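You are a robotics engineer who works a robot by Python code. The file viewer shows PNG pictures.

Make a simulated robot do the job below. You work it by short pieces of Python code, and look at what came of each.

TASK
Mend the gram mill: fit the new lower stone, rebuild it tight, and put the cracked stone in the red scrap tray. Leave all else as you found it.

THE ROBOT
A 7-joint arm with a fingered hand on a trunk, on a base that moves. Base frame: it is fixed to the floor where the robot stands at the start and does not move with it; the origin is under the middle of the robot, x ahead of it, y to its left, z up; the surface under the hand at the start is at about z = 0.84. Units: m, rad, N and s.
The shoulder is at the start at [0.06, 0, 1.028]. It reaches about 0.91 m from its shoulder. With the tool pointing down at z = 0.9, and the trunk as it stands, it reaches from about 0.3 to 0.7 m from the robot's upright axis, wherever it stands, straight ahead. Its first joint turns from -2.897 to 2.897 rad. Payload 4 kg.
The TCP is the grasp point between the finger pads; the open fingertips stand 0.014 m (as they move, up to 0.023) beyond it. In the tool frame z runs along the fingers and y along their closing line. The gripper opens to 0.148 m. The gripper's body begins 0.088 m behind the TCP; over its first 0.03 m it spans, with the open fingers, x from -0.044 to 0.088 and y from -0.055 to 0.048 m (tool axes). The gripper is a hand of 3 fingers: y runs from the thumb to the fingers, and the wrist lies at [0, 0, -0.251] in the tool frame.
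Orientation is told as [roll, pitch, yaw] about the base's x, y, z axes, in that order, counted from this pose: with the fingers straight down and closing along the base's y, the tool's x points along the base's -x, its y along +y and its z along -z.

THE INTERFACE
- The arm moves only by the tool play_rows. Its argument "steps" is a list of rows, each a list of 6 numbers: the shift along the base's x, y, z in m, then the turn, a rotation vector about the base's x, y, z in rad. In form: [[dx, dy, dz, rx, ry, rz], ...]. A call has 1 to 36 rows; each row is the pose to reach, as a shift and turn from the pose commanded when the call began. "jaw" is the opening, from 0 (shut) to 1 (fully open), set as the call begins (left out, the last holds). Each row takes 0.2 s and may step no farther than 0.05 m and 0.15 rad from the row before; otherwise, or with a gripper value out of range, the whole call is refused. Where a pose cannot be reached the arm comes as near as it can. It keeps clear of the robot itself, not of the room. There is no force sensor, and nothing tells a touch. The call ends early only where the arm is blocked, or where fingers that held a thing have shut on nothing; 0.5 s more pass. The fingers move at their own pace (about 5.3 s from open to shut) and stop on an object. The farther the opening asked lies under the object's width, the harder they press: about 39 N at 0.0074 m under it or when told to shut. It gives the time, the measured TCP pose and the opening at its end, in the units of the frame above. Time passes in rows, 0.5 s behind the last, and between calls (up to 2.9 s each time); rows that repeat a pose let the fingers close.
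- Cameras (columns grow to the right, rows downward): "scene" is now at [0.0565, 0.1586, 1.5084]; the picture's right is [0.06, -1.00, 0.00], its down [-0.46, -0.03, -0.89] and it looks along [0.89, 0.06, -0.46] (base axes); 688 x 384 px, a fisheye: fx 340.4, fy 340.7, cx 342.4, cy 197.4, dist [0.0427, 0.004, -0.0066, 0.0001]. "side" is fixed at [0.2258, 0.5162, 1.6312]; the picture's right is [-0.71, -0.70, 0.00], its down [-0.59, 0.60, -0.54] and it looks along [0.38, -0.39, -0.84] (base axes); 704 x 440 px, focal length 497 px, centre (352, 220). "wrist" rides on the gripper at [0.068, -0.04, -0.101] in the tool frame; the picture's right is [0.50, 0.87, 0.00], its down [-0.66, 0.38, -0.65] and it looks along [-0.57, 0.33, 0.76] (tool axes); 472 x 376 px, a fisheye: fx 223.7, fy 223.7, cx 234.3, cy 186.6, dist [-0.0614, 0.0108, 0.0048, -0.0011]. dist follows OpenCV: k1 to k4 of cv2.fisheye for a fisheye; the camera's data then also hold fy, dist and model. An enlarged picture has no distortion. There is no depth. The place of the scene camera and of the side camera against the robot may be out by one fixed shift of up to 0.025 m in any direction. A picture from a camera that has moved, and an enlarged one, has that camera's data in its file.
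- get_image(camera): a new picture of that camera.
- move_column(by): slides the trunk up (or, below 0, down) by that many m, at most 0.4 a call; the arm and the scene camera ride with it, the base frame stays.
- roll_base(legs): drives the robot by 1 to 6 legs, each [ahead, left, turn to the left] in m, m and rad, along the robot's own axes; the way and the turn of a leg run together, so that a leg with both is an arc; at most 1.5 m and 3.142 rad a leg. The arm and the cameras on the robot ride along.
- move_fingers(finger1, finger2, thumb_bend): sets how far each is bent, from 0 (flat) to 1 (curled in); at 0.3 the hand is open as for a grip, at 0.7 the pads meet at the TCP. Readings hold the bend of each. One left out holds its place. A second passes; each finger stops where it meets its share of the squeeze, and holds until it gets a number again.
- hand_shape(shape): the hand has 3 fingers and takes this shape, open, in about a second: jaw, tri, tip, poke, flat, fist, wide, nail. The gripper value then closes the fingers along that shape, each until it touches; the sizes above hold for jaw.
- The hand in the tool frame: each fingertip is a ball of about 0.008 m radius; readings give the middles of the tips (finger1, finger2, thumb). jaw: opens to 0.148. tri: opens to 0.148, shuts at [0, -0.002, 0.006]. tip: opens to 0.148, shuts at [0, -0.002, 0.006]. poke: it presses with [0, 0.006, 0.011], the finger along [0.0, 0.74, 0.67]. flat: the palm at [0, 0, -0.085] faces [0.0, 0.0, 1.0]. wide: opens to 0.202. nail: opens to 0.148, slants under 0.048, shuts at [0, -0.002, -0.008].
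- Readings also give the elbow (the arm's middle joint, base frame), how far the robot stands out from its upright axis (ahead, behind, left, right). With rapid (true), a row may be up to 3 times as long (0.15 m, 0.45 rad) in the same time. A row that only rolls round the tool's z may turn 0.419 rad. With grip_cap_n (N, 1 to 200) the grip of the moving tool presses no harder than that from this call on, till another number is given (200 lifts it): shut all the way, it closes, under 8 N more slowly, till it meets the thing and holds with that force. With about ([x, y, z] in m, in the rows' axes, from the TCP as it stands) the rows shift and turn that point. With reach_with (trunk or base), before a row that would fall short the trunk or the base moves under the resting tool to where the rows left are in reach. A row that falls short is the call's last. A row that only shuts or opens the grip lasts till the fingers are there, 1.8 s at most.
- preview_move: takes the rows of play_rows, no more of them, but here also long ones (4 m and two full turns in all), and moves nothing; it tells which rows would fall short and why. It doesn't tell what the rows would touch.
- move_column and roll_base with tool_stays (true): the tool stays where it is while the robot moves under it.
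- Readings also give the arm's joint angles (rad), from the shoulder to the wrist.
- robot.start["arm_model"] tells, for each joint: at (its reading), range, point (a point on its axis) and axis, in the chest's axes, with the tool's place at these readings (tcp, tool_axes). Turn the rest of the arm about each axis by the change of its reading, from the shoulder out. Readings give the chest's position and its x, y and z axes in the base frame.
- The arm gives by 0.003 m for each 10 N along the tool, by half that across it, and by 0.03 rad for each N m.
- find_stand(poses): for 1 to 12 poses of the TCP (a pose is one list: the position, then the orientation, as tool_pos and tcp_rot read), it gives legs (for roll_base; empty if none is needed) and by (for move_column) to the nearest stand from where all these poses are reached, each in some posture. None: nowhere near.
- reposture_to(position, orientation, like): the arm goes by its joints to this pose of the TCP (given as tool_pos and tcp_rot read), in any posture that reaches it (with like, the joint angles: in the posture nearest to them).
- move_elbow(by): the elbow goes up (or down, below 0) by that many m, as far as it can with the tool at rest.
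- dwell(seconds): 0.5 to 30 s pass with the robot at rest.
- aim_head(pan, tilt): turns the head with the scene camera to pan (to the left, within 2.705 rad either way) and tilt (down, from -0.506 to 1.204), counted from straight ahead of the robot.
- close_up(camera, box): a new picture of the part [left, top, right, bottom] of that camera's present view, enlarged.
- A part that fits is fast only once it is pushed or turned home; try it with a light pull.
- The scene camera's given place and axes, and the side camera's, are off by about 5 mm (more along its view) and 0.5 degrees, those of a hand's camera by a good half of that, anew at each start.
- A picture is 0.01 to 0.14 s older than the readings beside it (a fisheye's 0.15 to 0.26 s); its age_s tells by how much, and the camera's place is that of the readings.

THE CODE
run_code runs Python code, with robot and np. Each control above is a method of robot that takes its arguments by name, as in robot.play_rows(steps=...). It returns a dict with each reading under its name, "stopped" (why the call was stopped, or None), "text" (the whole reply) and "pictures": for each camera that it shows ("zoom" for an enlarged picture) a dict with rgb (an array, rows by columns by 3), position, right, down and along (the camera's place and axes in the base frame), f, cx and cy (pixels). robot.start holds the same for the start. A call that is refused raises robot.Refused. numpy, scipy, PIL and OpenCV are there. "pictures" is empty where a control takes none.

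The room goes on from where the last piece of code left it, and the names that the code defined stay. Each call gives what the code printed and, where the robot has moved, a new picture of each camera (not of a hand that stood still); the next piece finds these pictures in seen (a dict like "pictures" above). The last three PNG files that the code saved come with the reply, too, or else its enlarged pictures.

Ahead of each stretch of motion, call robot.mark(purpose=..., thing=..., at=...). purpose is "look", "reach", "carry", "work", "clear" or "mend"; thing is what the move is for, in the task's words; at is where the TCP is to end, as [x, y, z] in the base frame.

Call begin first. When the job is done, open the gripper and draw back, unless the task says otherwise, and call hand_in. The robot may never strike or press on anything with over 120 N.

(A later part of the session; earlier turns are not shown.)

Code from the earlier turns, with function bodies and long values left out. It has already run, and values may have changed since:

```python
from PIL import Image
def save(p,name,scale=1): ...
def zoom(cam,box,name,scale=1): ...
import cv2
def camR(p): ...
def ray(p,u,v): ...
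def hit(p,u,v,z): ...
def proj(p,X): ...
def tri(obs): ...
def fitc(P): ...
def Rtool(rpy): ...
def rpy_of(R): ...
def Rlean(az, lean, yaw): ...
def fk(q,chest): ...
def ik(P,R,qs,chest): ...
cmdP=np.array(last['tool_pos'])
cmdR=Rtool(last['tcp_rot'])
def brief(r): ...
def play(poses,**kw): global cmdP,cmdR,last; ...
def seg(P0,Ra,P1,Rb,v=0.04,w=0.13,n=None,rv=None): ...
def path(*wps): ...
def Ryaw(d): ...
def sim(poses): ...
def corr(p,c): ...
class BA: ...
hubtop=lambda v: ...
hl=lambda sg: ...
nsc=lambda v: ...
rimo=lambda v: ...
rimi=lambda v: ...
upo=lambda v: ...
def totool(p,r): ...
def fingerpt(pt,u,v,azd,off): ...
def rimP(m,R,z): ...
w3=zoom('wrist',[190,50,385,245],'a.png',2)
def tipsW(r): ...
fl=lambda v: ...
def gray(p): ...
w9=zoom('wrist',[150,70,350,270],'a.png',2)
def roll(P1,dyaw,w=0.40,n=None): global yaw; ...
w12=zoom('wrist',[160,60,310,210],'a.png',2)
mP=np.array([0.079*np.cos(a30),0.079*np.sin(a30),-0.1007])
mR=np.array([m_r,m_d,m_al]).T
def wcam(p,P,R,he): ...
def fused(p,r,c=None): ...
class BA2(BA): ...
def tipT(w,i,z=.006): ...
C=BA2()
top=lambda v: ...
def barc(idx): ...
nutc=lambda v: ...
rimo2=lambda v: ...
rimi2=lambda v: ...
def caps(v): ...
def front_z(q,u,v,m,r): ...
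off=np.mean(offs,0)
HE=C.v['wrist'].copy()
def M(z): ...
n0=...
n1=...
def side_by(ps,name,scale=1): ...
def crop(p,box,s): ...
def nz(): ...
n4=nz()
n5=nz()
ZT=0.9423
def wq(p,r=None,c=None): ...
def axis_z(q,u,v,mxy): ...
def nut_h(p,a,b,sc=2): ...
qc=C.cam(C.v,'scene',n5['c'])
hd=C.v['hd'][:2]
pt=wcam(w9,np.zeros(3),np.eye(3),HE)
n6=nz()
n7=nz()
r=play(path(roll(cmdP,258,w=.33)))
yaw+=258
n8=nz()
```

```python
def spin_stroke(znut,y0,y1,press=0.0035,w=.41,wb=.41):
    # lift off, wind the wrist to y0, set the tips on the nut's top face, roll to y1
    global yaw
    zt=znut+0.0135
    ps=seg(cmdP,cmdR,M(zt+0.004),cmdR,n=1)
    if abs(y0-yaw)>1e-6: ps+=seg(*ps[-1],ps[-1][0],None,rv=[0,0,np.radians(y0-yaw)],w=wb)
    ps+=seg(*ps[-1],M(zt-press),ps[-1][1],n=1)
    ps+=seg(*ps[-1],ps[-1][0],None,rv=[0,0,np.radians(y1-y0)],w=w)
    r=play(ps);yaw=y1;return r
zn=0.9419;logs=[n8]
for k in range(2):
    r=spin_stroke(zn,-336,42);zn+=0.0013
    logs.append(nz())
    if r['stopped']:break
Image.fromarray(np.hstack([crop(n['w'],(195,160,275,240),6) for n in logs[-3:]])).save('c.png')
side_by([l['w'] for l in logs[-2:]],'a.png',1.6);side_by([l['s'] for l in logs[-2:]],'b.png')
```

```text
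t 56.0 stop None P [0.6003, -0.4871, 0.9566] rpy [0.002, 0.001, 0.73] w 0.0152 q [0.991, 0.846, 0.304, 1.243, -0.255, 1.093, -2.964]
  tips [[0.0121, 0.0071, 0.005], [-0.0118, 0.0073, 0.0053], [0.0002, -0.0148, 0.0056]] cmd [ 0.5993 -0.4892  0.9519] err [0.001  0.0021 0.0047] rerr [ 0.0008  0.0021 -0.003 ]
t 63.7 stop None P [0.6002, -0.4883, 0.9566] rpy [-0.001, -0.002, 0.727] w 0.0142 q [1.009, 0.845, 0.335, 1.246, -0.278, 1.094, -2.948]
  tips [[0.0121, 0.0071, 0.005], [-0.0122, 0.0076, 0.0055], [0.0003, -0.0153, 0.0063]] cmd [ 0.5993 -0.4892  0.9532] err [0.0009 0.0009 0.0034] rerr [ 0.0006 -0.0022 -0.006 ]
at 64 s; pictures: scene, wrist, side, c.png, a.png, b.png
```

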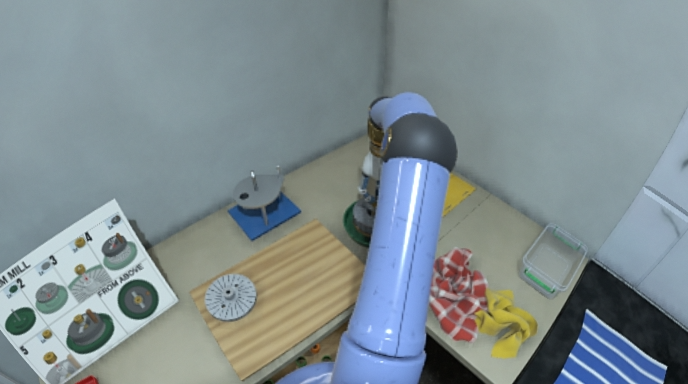

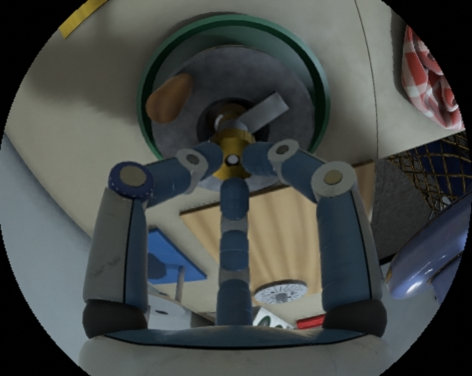

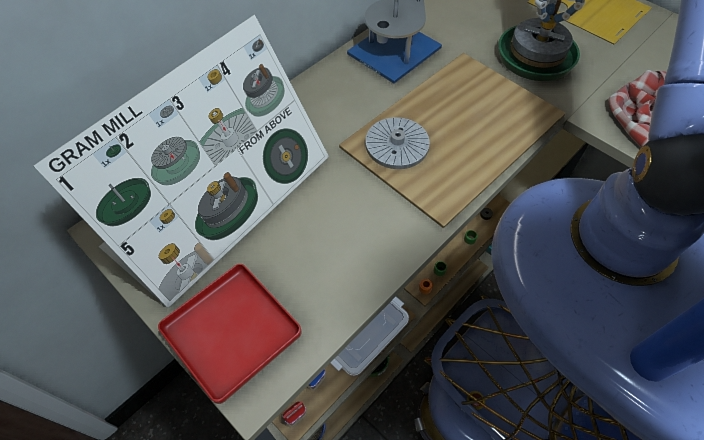

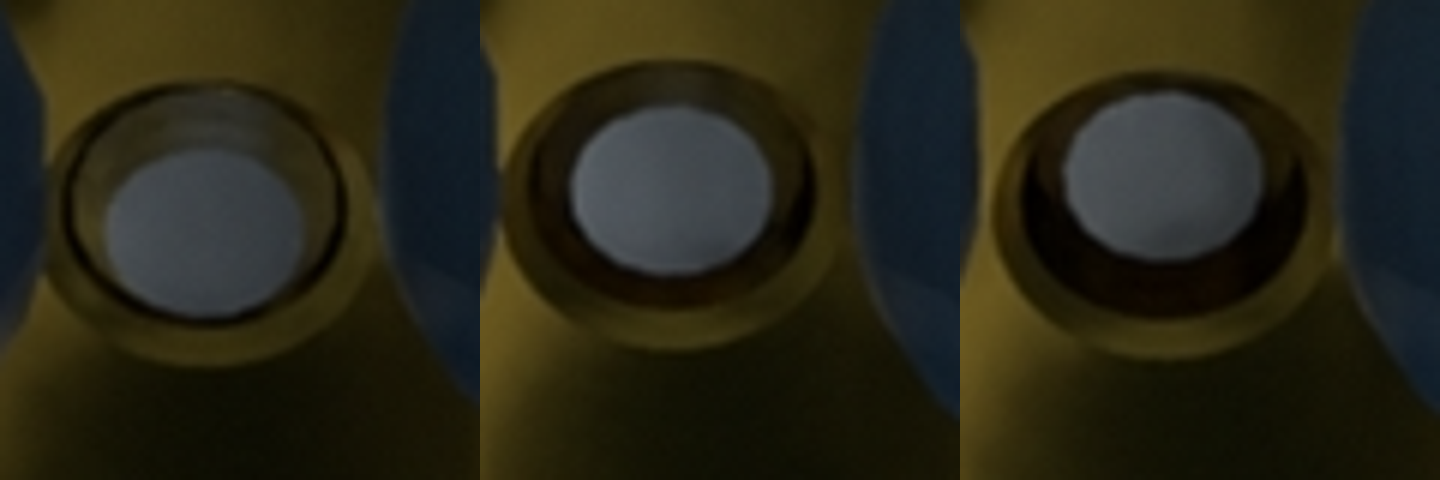

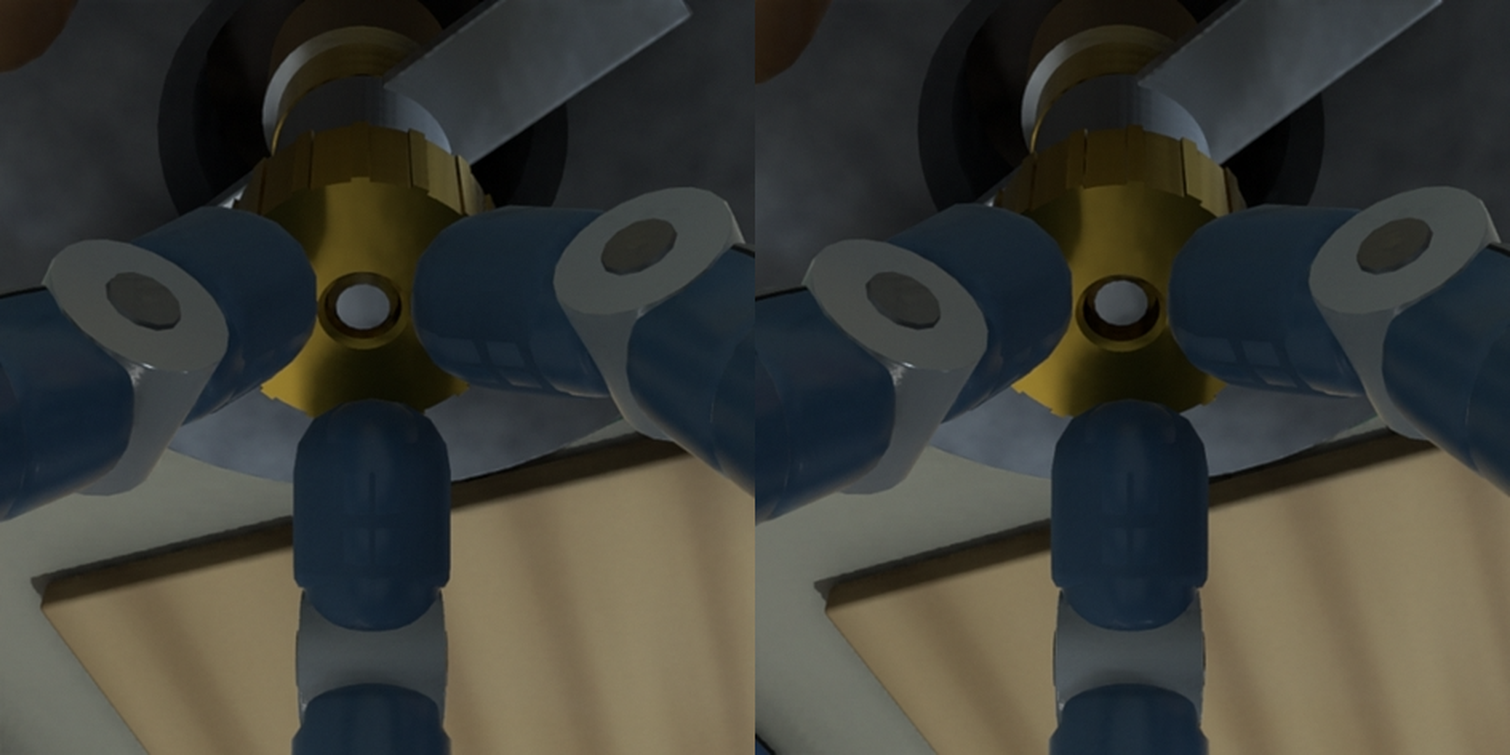

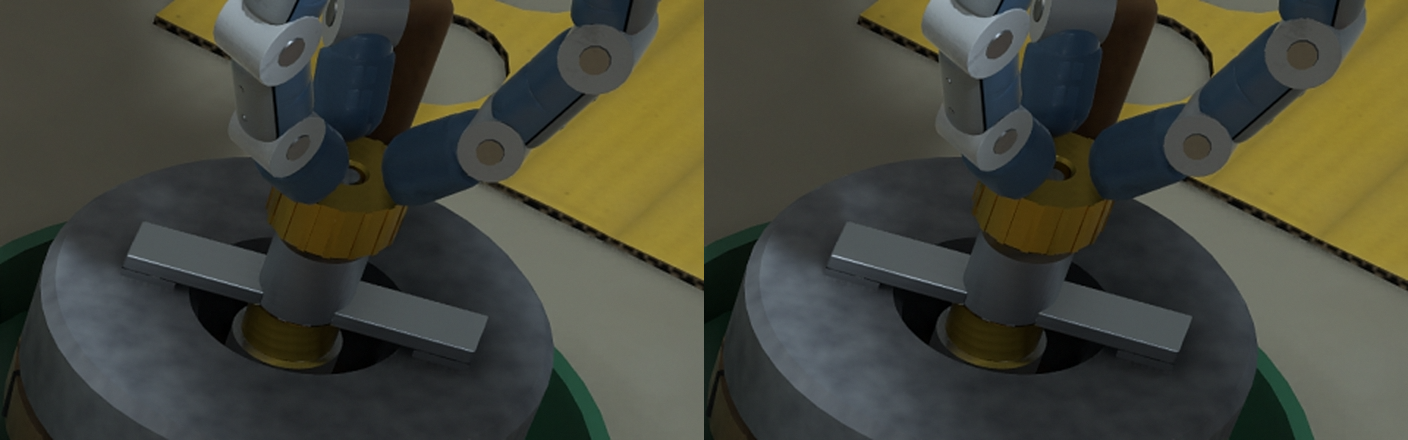

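```python
def nut_edge(p):
    im=np.asarray(p['rgb']).astype(float);s=(im[...,0]-im[...,2])/(im[...,0]+im[...,2]+5)
    s=cv2.GaussianBlur(s,(0,0),1.0);zs=[]
    q=C.cam(C.v,'side',p)
    for u in range(310,366):
        for v in range(290,190,-1):
            if s[v,u]>0.45:
                vv=v+(s[v,u]-.45)/(s[v,u]-s[v+1,u]);zs.append((u,vv));break
    out=[]
    for u,v in zs:
        o,d=ray(q,u,v);mm=np.array([.6003,-.489]);a=d[:2]@d[:2];b=2*d[:2]@(o[:2]-mm);c=(o[:2]-mm)@(o[:2]-mm)-.016**2
        t=(-b-np.sqrt(max(b*b-4*a*c,0)))/2/a;out.append(o[2]+t*d[2])
    return round(float(np.median(out)),5)
print([nut_edge(n['s']) for n in [n0,n4]+logs])
e=nut_edge(logs[-1]['s']);zn=0.9443
for k in range(2):
    r=spin_stroke(zn,-336,42)
    logs.append(nz());e2=nut_edge(logs[-1]['s']);print('edge',e2,'rise',e2-e);rise=e2-e;e=e2;zn+=rise
    if r['stopped'] or not(0.0009<rise<0.0017):break
Image.fromarray(np.hstack([crop(n['w'],(195,160,275,240),6) for n in logs[-3:]])).save('c.png')
side_by([l['w'] for l in logs[-2:]],'a.png',1.6);side_by([l['s'] for l in logs[-2:]],'b.png')
```

```text
[0.92812, 0.92844, 0.92927, 0.93039, 0.93182]
t 71.4 stop None P [0.6013, -0.4884, 0.9584] rpy [-0.002, -0.004, 0.727] w 0.014 q [1.021, 0.845, 0.358, 1.248, -0.295, 1.098, -2.937]
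  tips [[0.0121, 0.0056, 0.0064], [-0.0123, 0.0072, 0.0056], [-0.0001, -0.0162, 0.0055]] cmd [ 0.5993 -0.4892  0.9543] err [0.002  0.0008 0.0041] rerr [ 0.0012 -0.0043 -0.006 ]
edge 0.93262 rise 0.0008000000000000229
at 71 s; pictures: scene, wrist, side, c.png, a.png, b.png
```

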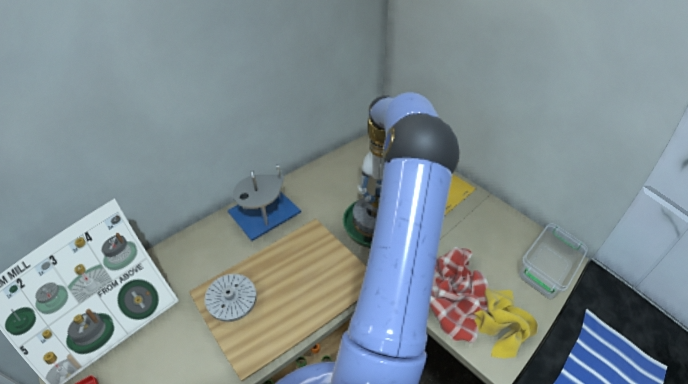

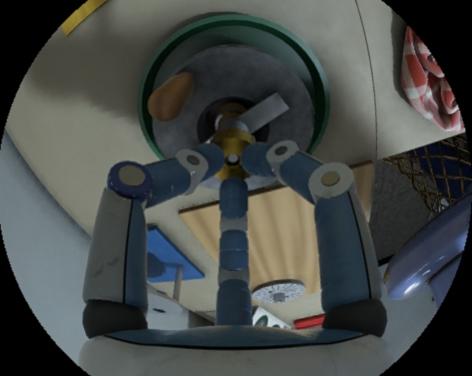

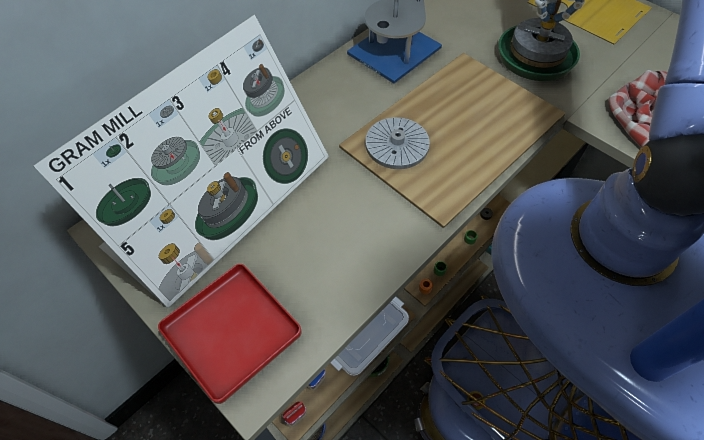

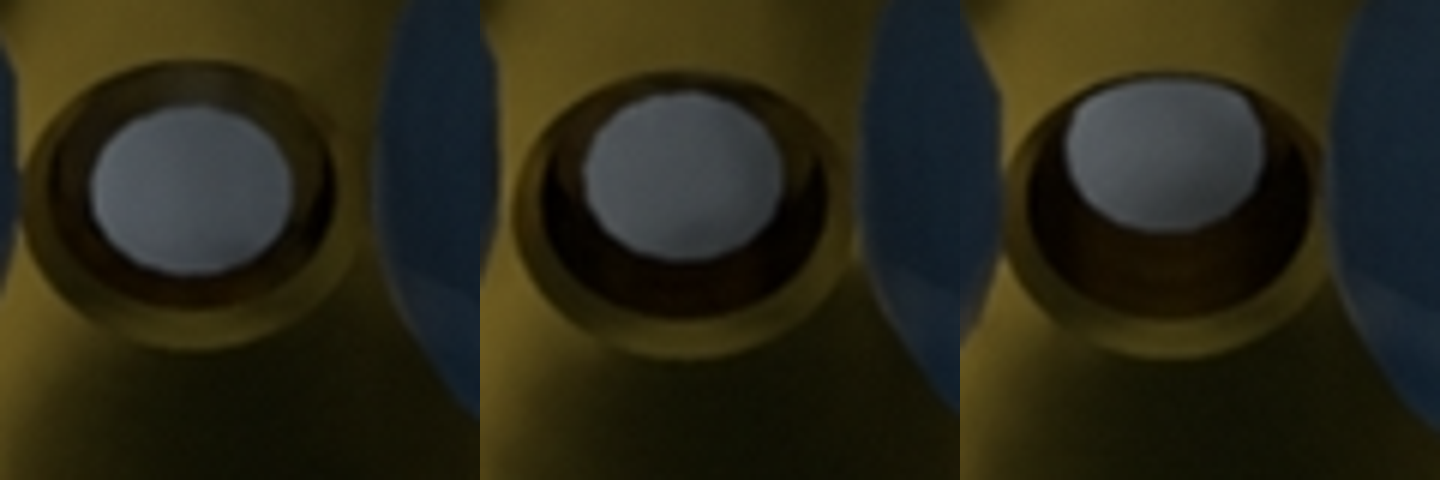

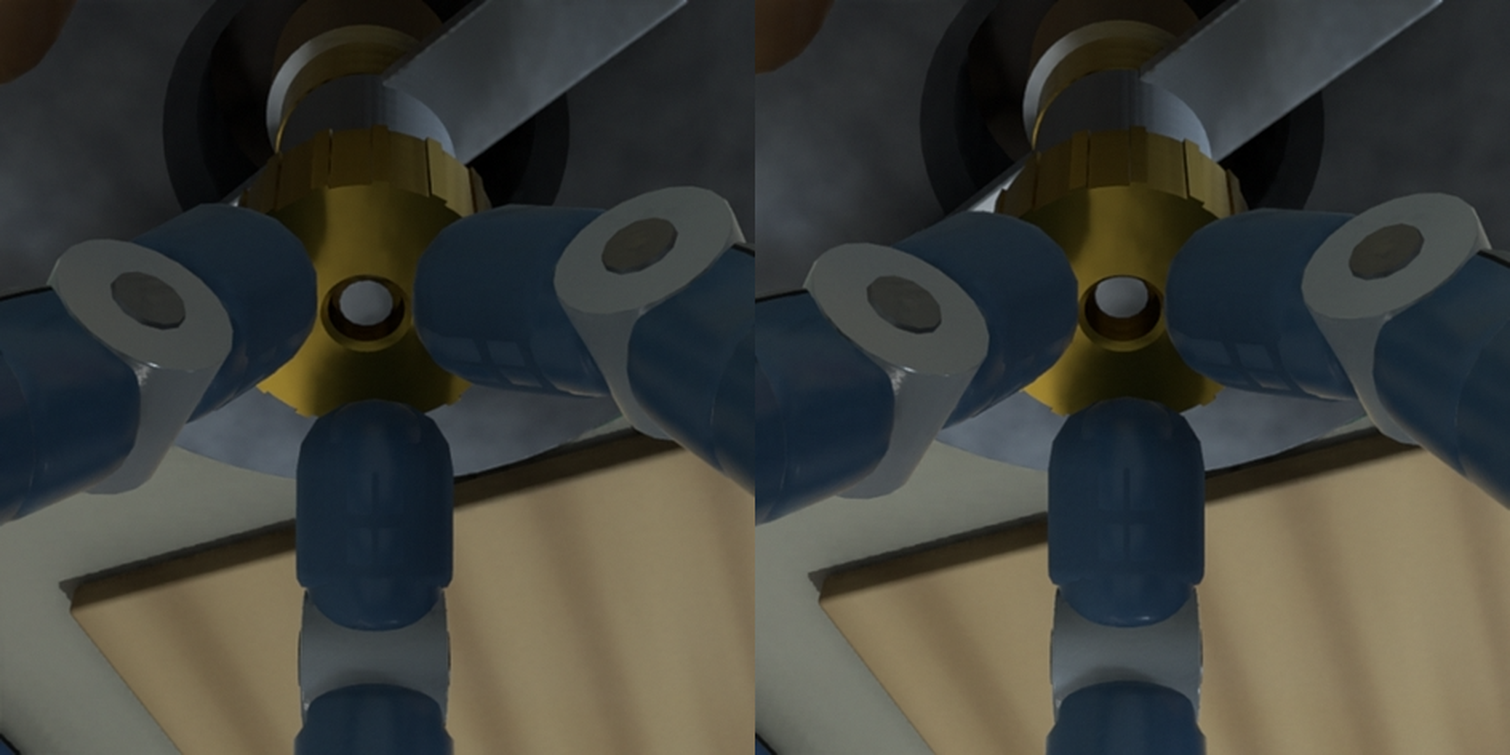

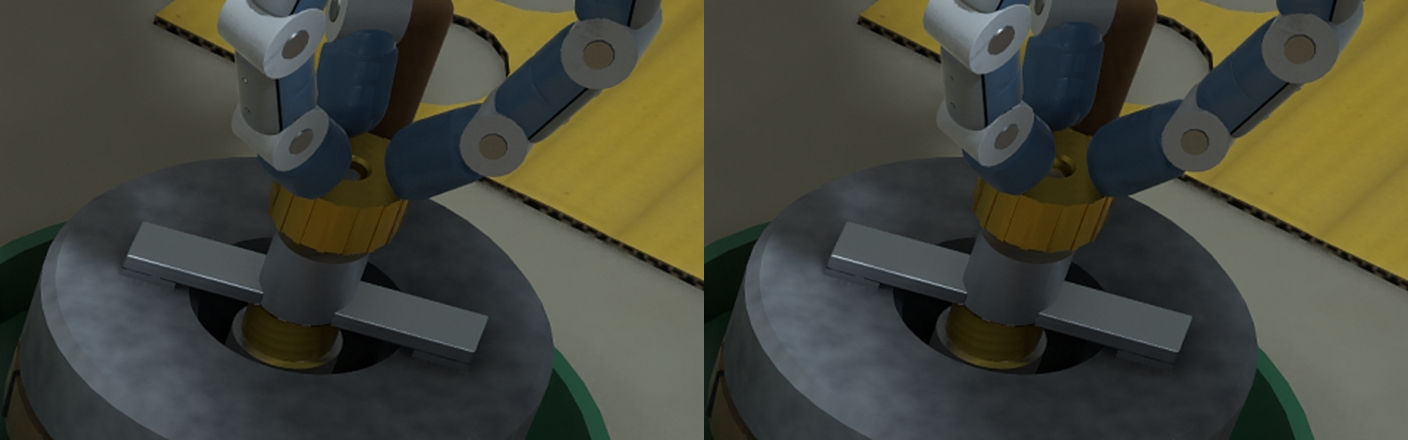

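```python
zn=0.9456
def show_logs(k=3):
    im=np.hstack([crop(n['w'],(195,160,275,240),6) for n in logs[-k:]]).astype(float)
    im2=np.hstack([crop(n['s'],(260,120,420,330),3) for n in logs[-k:]]).astype(float)
    Image.fromarray((255*(np.vstack([im,im2])/255)**.7).astype('uint8')).save('c.png')
r=spin_stroke(zn,-336,42);zn+=.0013
logs.append(nz());print(nut_edge(logs[-1]['s']));show_logs()
```

```text
t 79.1 stop None P [0.6017, -0.4885, 0.9584] rpy [-0.001, -0.002, 0.727] w 0.0144 q [1.028, 0.85, 0.37, 1.244, -0.309, 1.103, -2.929]
  tips [[0.013, 0.0067, 0.006], [-0.0129, 0.007, 0.0057], [-0.0001, -0.0162, 0.0055]] cmd [ 0.5993 -0.4892  0.9556] err [0.0024 0.0007 0.0028] rerr [ 0.0006 -0.0022 -0.006 ]
0.93259
at 79 s; pictures: scene, wrist, side, c.png
```

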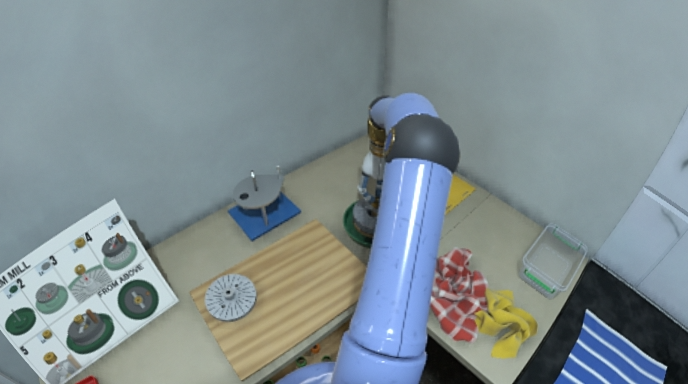

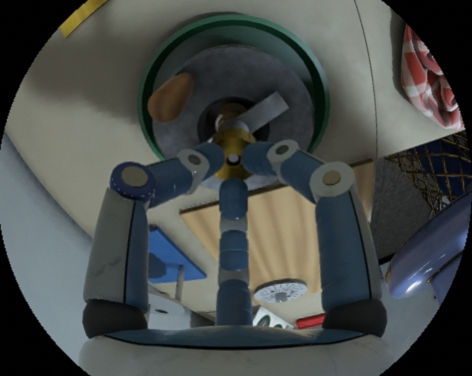

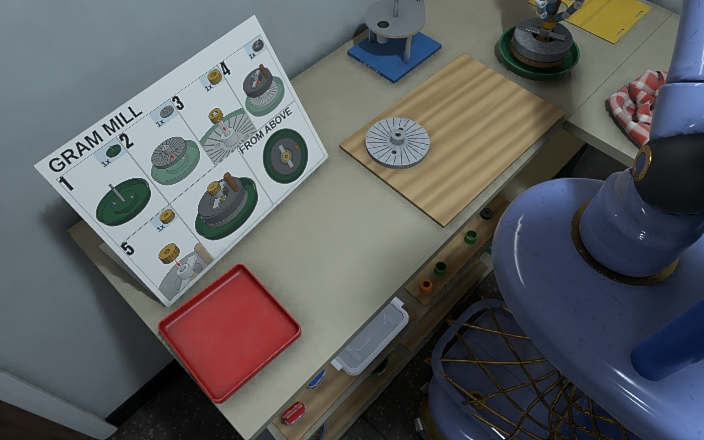

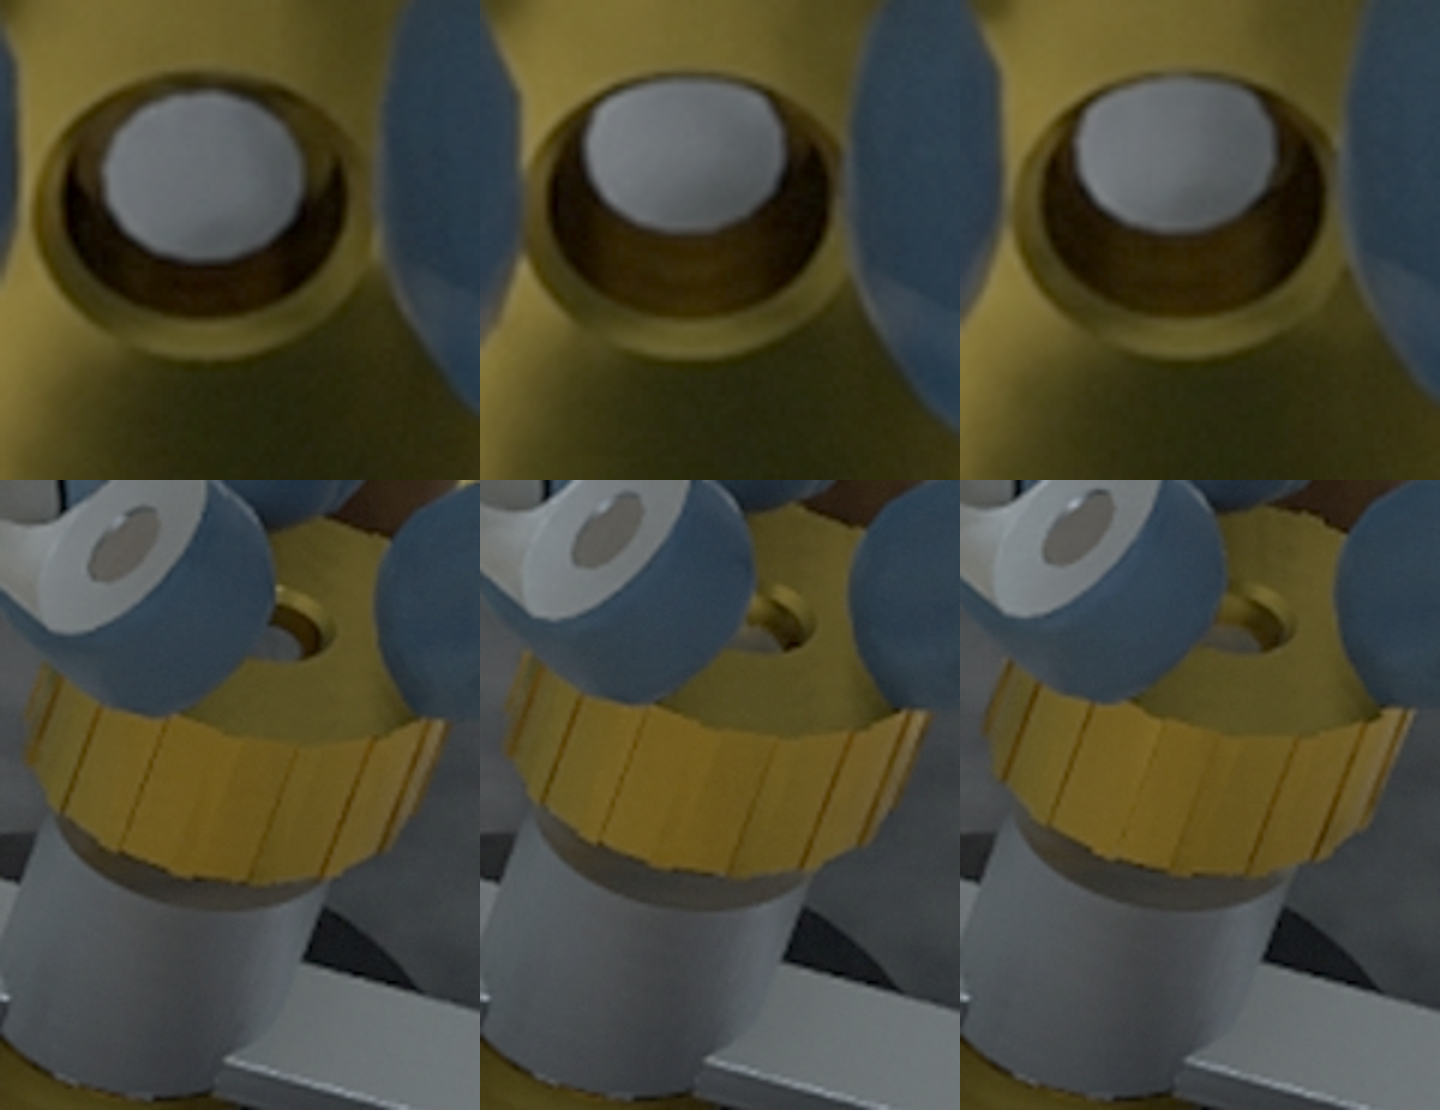

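```python
robot.mark(purpose="reach",thing="nut of the gram mill",at=[.6,-.489,.945])
ps=path((M(.968),Ryaw(20),dict(n=3)),(M(.964),Ryaw(-15),dict(n=5)),(M(.9448),Ryaw(-30),dict(n=3)))
r=play(ps,jaw=0.044/0.148);yaw=-30.
n9=nz()
r=play([(cmdP,cmdR)],jaw=0,grip_cap_n=9)
n10=nz()
robot.mark(purpose="carry",thing="nut of the gram mill",at=[.50,-.31,.866])
r=play(path((M(.951),None,dict(n=3))))
n11=nz()
side_by([n9['w'],n10['w'],n11['w']],'a.png',1.1);side_by([n10['s'],n11['s']],'b.png')
```

```text
t 81.8 stop None P [0.6015, -0.4901, 0.9456] rpy [0.001, 0.001, -0.523] w 0.0447 q [0.878, 0.841, 0.103, 1.253, -0.089, 1.052, -1.81]
  tips [[0.0259, 0.015, 0.0059], [-0.0265, 0.0155, 0.0062], [0.0006, -0.0292, 0.0053]] cmd [ 0.5993 -0.4892  0.9448] err [ 0.0022 -0.0009  0.0008] rerr [0.0014 0.0004 0.0006]
t 83.3 stop None P [0.6017, -0.4899, 0.9453] rpy [0.0, -0.001, -0.524] w 0.0275 q [0.88, 0.841, 0.103, 1.253, -0.089, 1.051, -1.812]
  tips [[0.0187, 0.0105, 0.0059], [-0.0186, 0.0094, 0.0059], [0.0, -0.0201, 0.0057]] cmd [ 0.5993 -0.4892  0.9448] err [ 0.0024 -0.0007  0.0005] rerr [-0.0005 -0.0009 -0.0004]
t 84.3 stop None P [0.6006, -0.4902, 0.9478] rpy [0.0, -0.001, -0.524] w 0.0267 q [0.88, 0.836, 0.103, 1.25, -0.089, 1.059, -1.812]
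  tips [[0.0187, 0.0105, 0.0059], [-0.0191, 0.0114, 0.0061], [0.0, -0.0201, 0.0057]] cmd [ 0.5993 -0.4892  0.951 ] err [ 0.0013 -0.001  -0.0032] rerr [-0.0005 -0.0009 -0.0004]
at 84 s; pictures: scene, wrist, side, a.png, b.png
```

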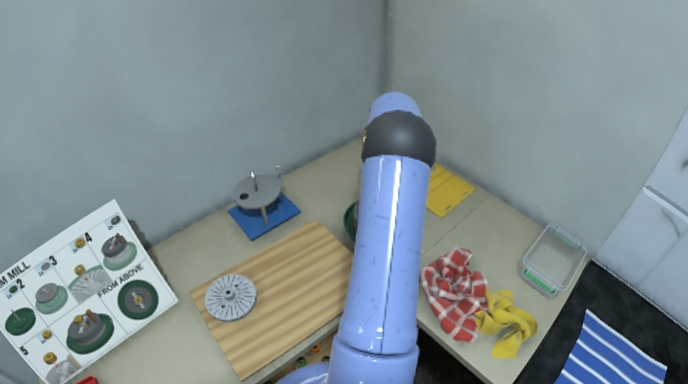

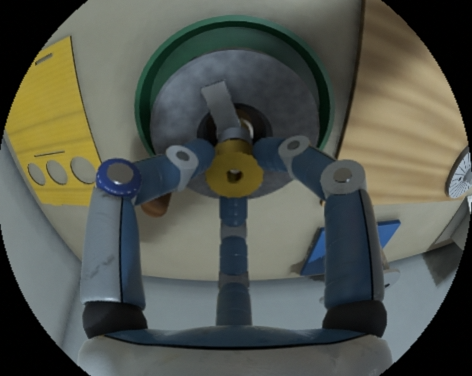

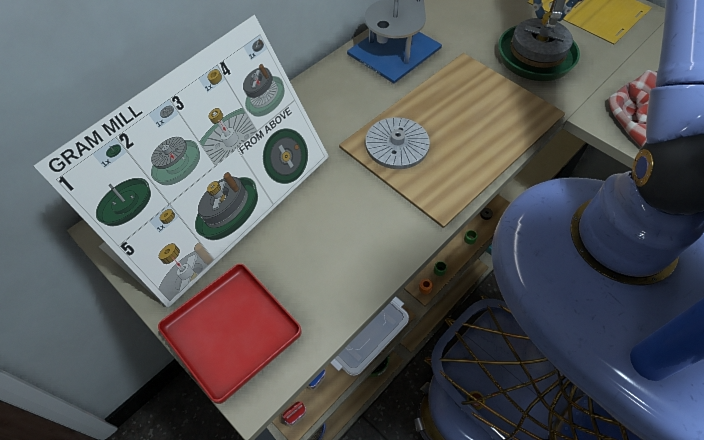

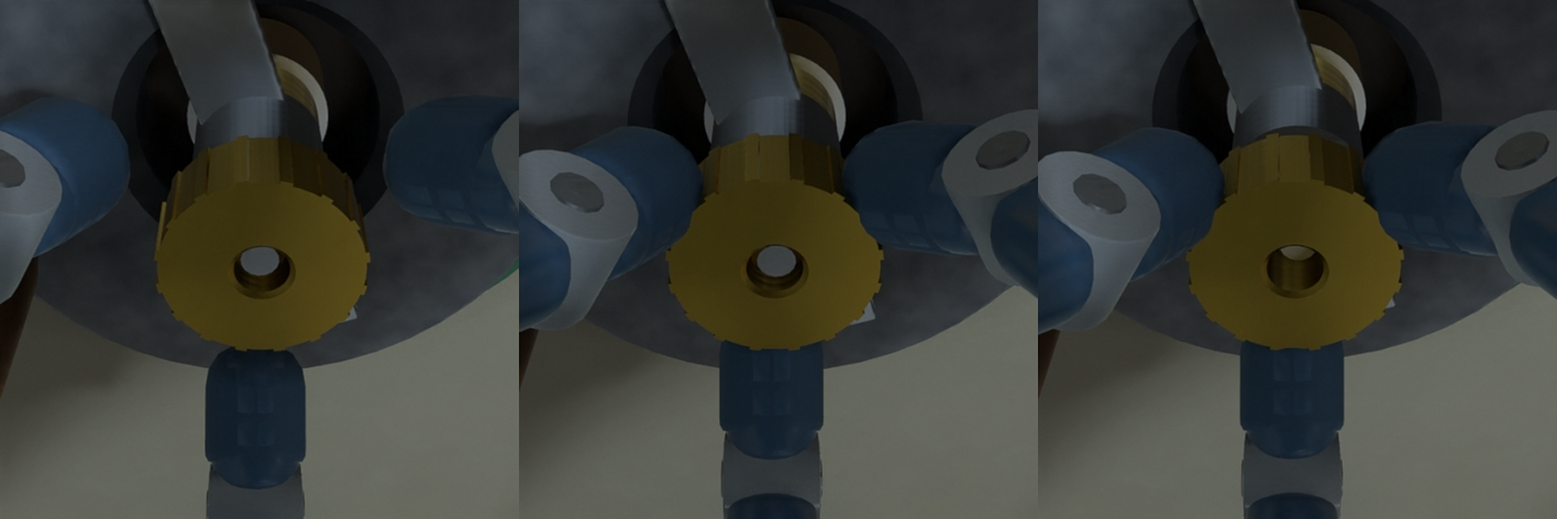

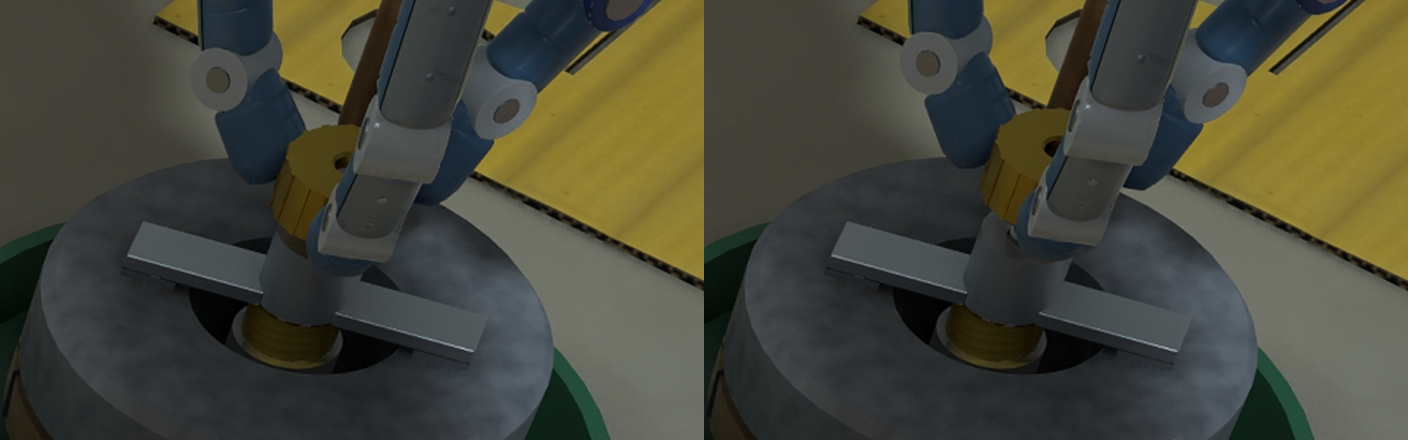

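```python
NUT=np.array([0.50,-0.325])
ps=path((M(.962),None,dict(n=3)),(M(.975)+[-.003,.008,0],None,dict(n=1)),([.56,-.42,.965],None),([*NUT,.895],None,dict(n=4)))
r=play(ps)
p1=zoom('wrist',[120,20,350,250],'a.png',2);rp1=r;cp1=(cmdP.copy(),cmdR.copy())
p2=zoom('side',[490,0,600,125],'b.png',2)
p3=zoom('scene',[310,170,420,300],'c.png')
```

```text
t 86.7 stop None P [0.502, -0.3255, 0.8961] rpy [-0.001, -0.005, -0.525] w 0.0267 q [0.782, 0.497, 0.08, 2.114, -0.08, 0.531, -1.688]
  tips [[0.0187, 0.0105, 0.0059], [-0.0191, 0.0114, 0.0061], [-0.0005, -0.0201, 0.0055]] cmd [ 0.5   -0.325  0.895] err [ 0.002  -0.0005  0.0011] rerr [-0.0034 -0.0038 -0.0014]
at 87 s; pictures: scene, wrist, side, a.png, b.png, c.png
```

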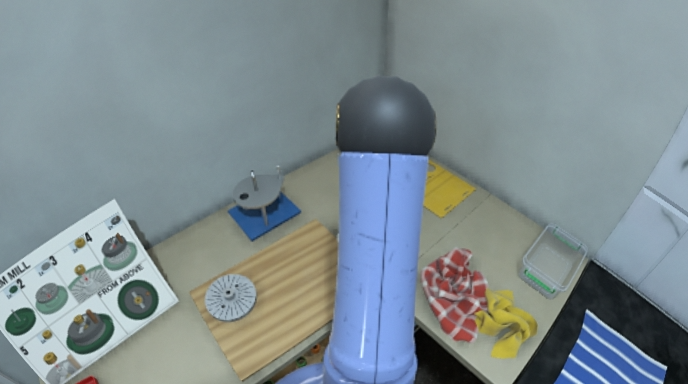

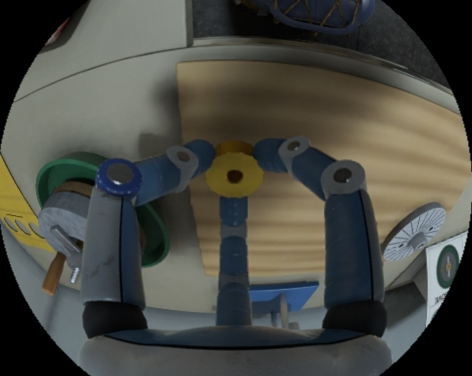

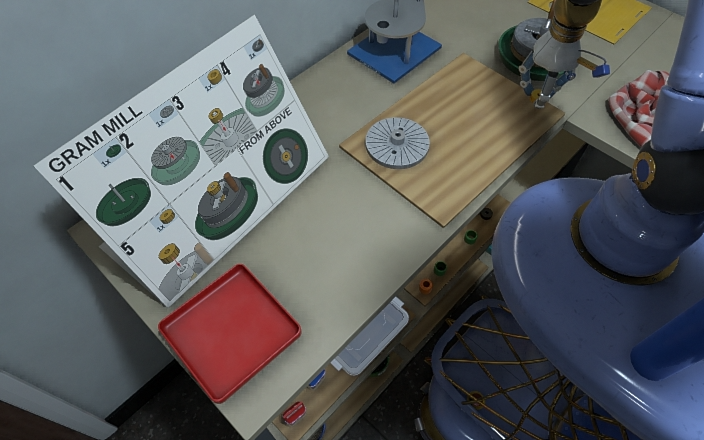

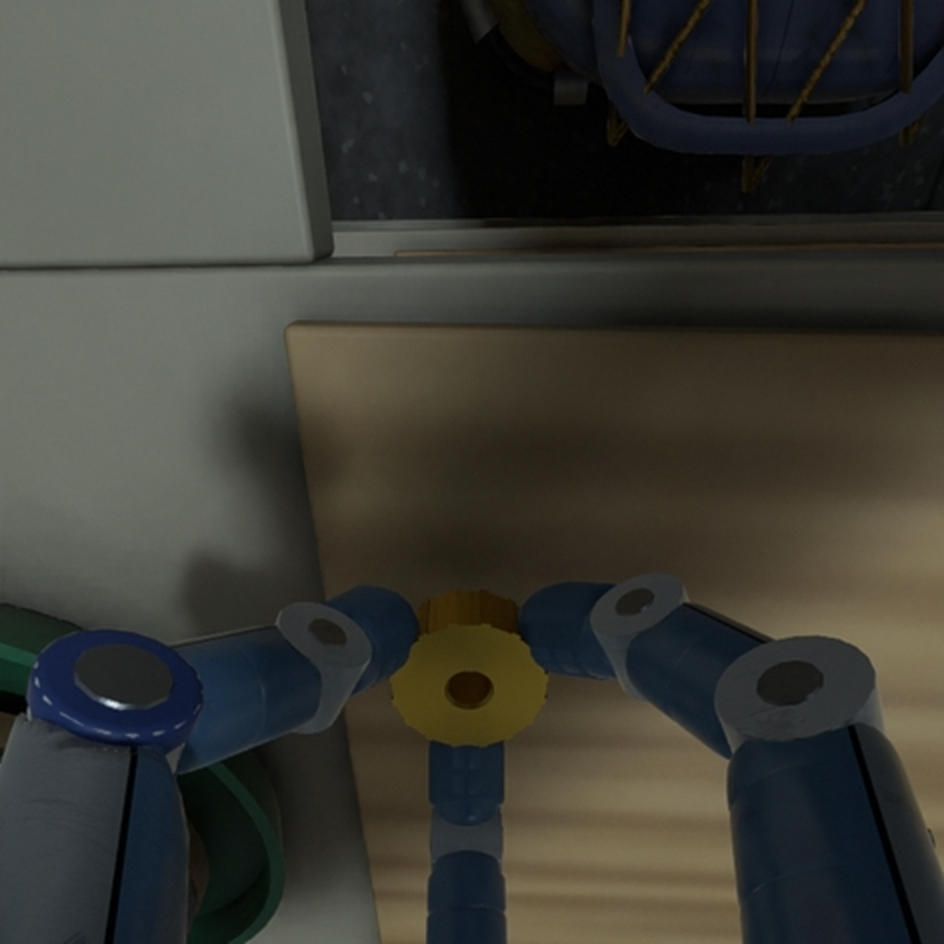

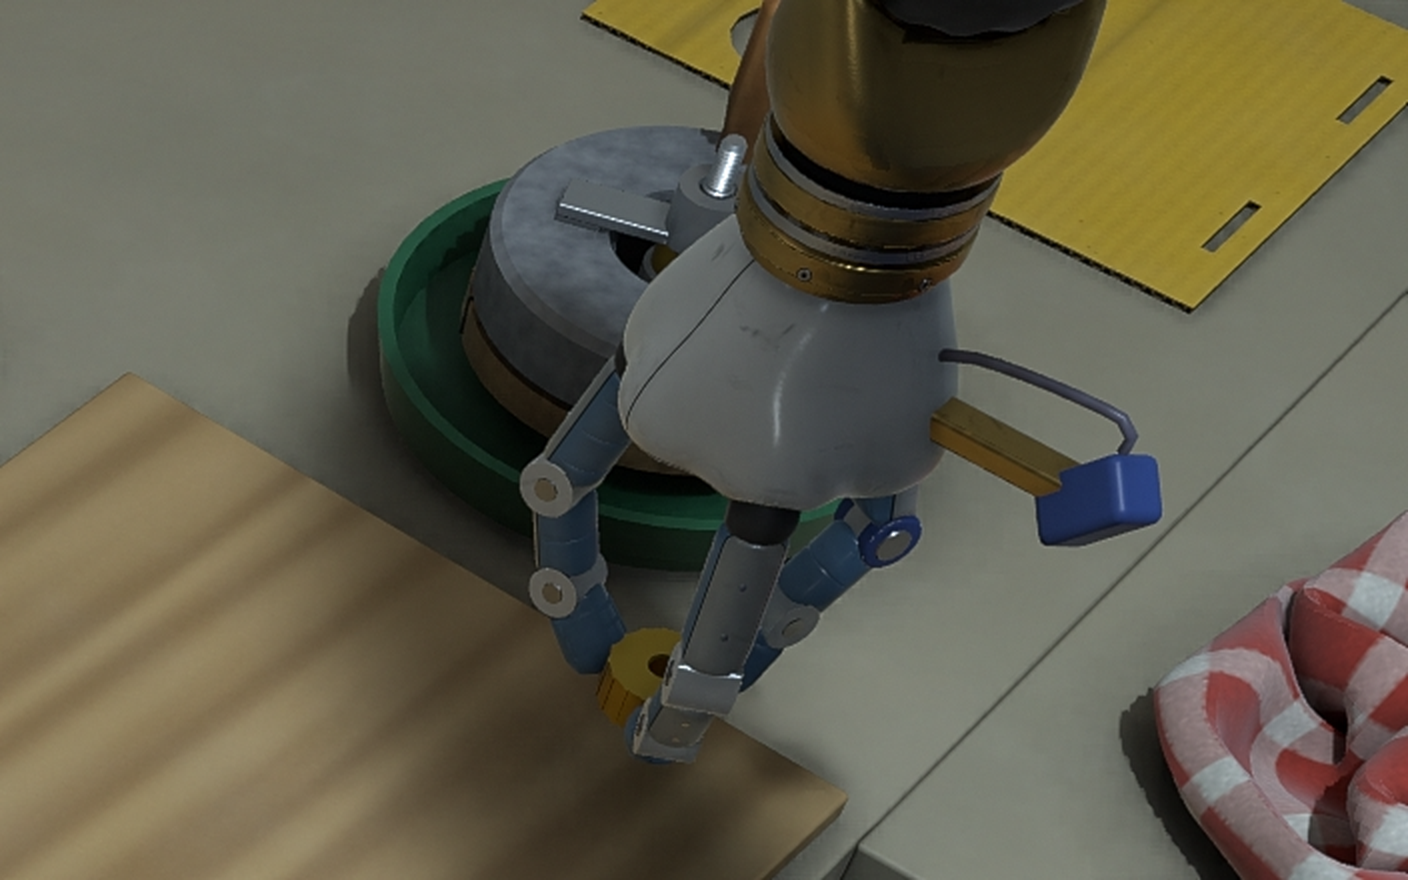

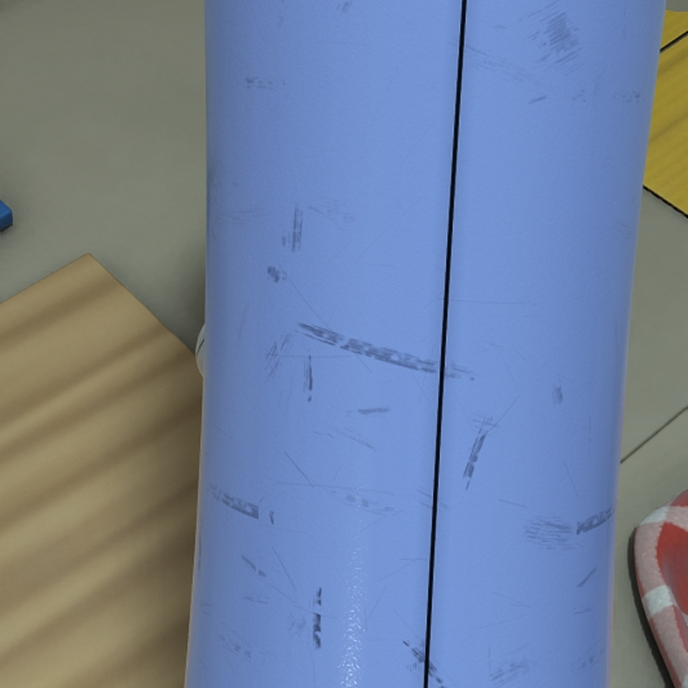

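```python
X,e=tri([(wq(p1,rp1,cp1),287/2,324/2),(C.cam(C.v,'side',p2),846/2,795/2),(C.cam(C.v,'v12',w12),118/2,867/2)]);print(X,e)
ZB=float(np.clip(X[2],.849,.854))
r=play(path(([*NUT,ZB+.020],None,dict(n=2)),([*NUT,ZB+.013],None,dict(n=2))))
a1=zoom('wrist',[170,110,300,240],'a.png',2)
robot.mark(purpose="clear",thing="nut of the gram mill",at=[.5,-.325,.92])
r=play([(cmdP+[0,0,.0008],cmdR)],jaw=0.045/0.148)
a2=zoom('wrist',[170,110,300,240],'a.png',2);ra2=r;ca2=(cmdP.copy(),cmdR.copy())
side_by([a1,a2],'a.png',1.6)
a3=zoom('side',[500,70,580,130],'b.png')
```

```text
[ 0.4473 -0.3646  0.8498] [0.0036, 0.0034, 0.0024]
t 87.8 stop None P [0.5009, -0.3263, 0.8643] rpy [0.0, 0.002, -0.524] w 0.0267 q [0.778, 0.578, 0.073, 2.112, -0.091, 0.454, -1.681]
  tips [[0.0187, 0.0105, 0.0059], [-0.0191, 0.0114, 0.0061], [-0.0005, -0.0201, 0.0055]] cmd [ 0.5    -0.325   0.8628] err [ 0.0009 -0.0013  0.0015] rerr [ 0.001   0.0017 -0.0004]
t 89.3 stop None P [0.501, -0.3253, 0.8651] rpy [0.0, 0.002, -0.524] w 0.0488 q [0.778, 0.576, 0.073, 2.115, -0.093, 0.454, -1.681]
  tips [[0.0291, 0.017, 0.0061], [-0.0281, 0.0164, 0.0049], [-0.0001, -0.0313, 0.0057]] cmd [ 0.5    -0.325   0.8636] err [ 0.001  -0.0003  0.0015] rerr [ 0.001   0.0017 -0.0004]
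at 89 s; pictures: scene, wrist, side, a.png, b.png
```

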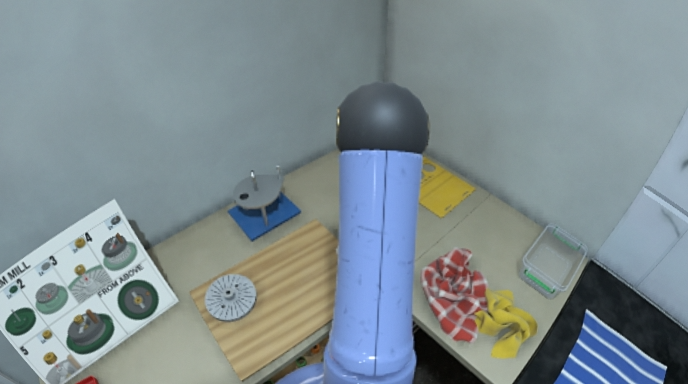

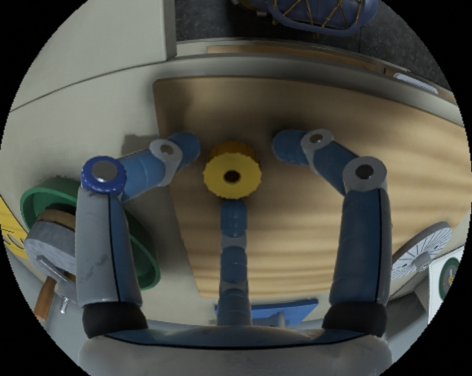

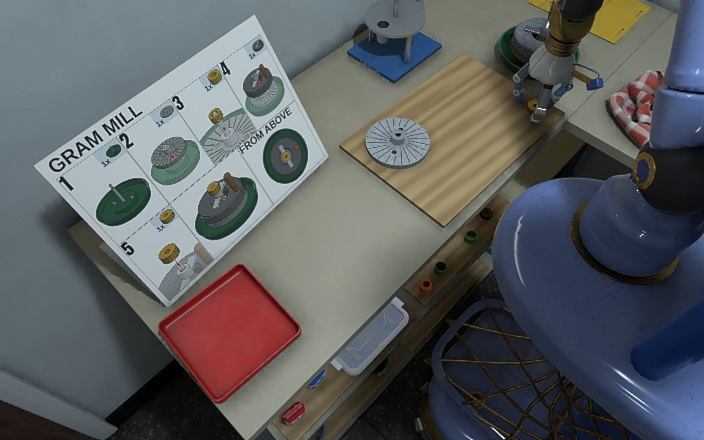

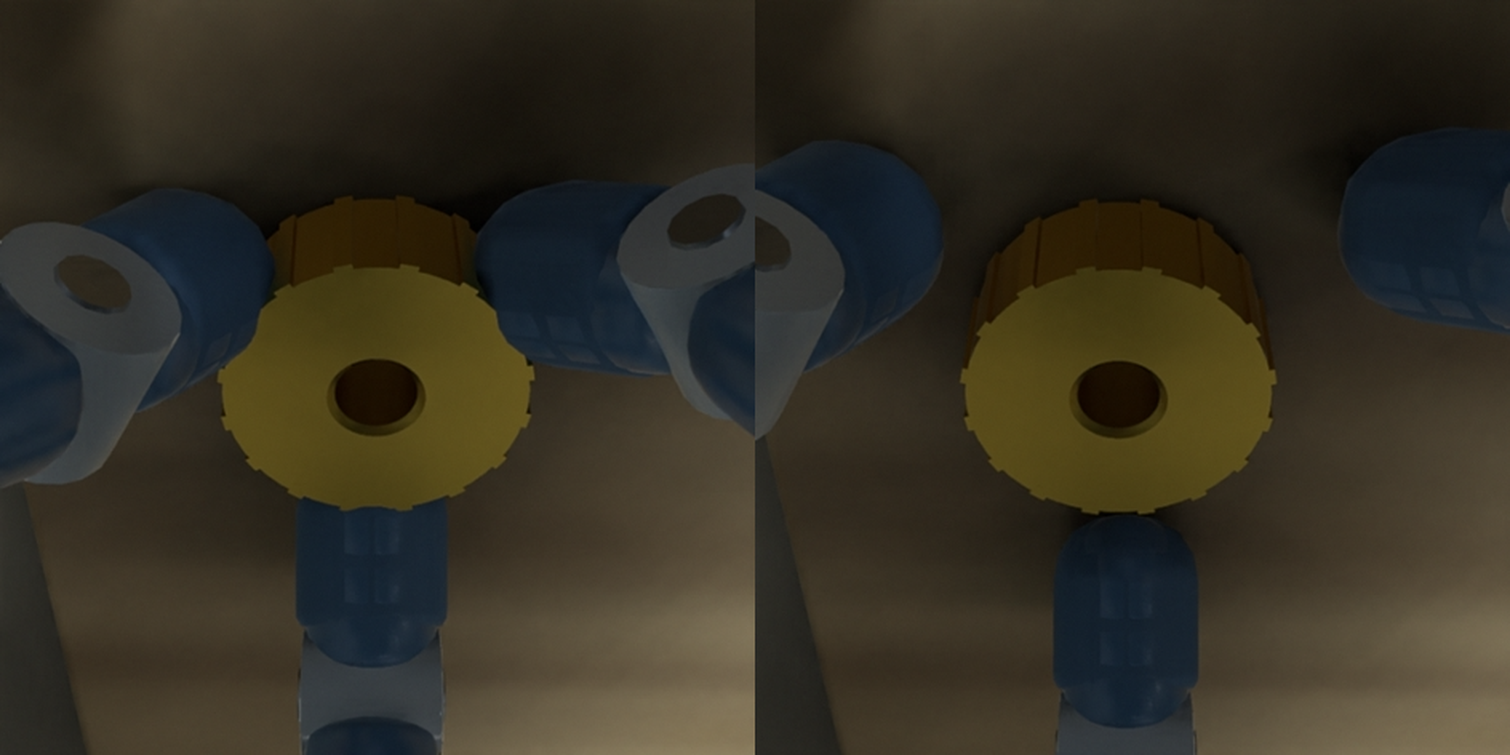

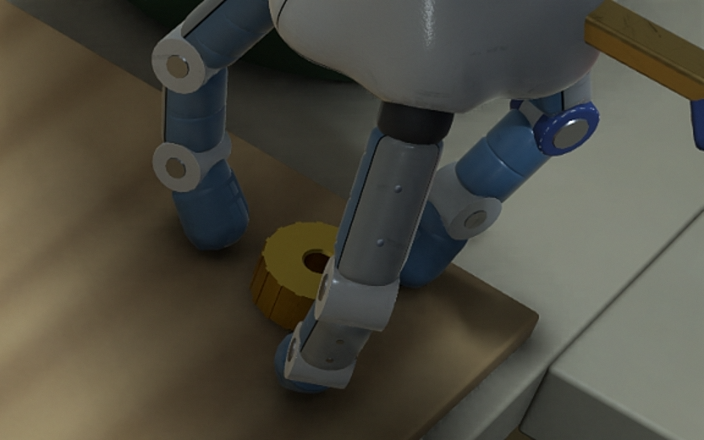

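```python
ZB=0.851
nutXY=hit(wq(a2,ra2,ca2),(1118.5-755)/1.6,399.5/1.6,ZB+.013)[:2];print('nut',nutXY)
robot.mark(purpose="reach",thing="upper stone",at=[.6,-.489,.897])
ps=path(([*NUT,.90],None,dict(n=2)),([.515,-.35,.95],Ryaw(-33),dict(n=3)),([.57,-.44,.975],Ryaw(-39),dict(n=4)),(M(.965),Ryaw(-43),dict(n=3)),(M(.928),None,dict(n=4)))
r=play(ps,jaw=1.0);yaw=-43.
u0=zoom('wrist',[100,20,370,290],'a.png',2);ru0=r;cu0=(cmdP.copy(),cmdR.copy())
u0s=zoom('side',[490,0,600,125],'b.png',2)
```

```text
nut [ 0.5032 -0.3261]
t 92.9 stop None P [0.6002, -0.4902, 0.9274] rpy [-0.001, -0.002, -0.754] w 0.1475 q [0.841, 0.86, 0.038, 1.272, -0.037, 1.005, -1.613]
  tips [[0.0699, 0.0411, 0.0062], [-0.0704, 0.0412, 0.0065], [-0.0005, -0.0818, 0.0063]] cmd [ 0.5993 -0.4892  0.928 ] err [ 0.0009 -0.001  -0.0006] rerr [-0.0021 -0.0008 -0.0035]
at 93 s; pictures: scene, wrist, side, a.png, b.png
```

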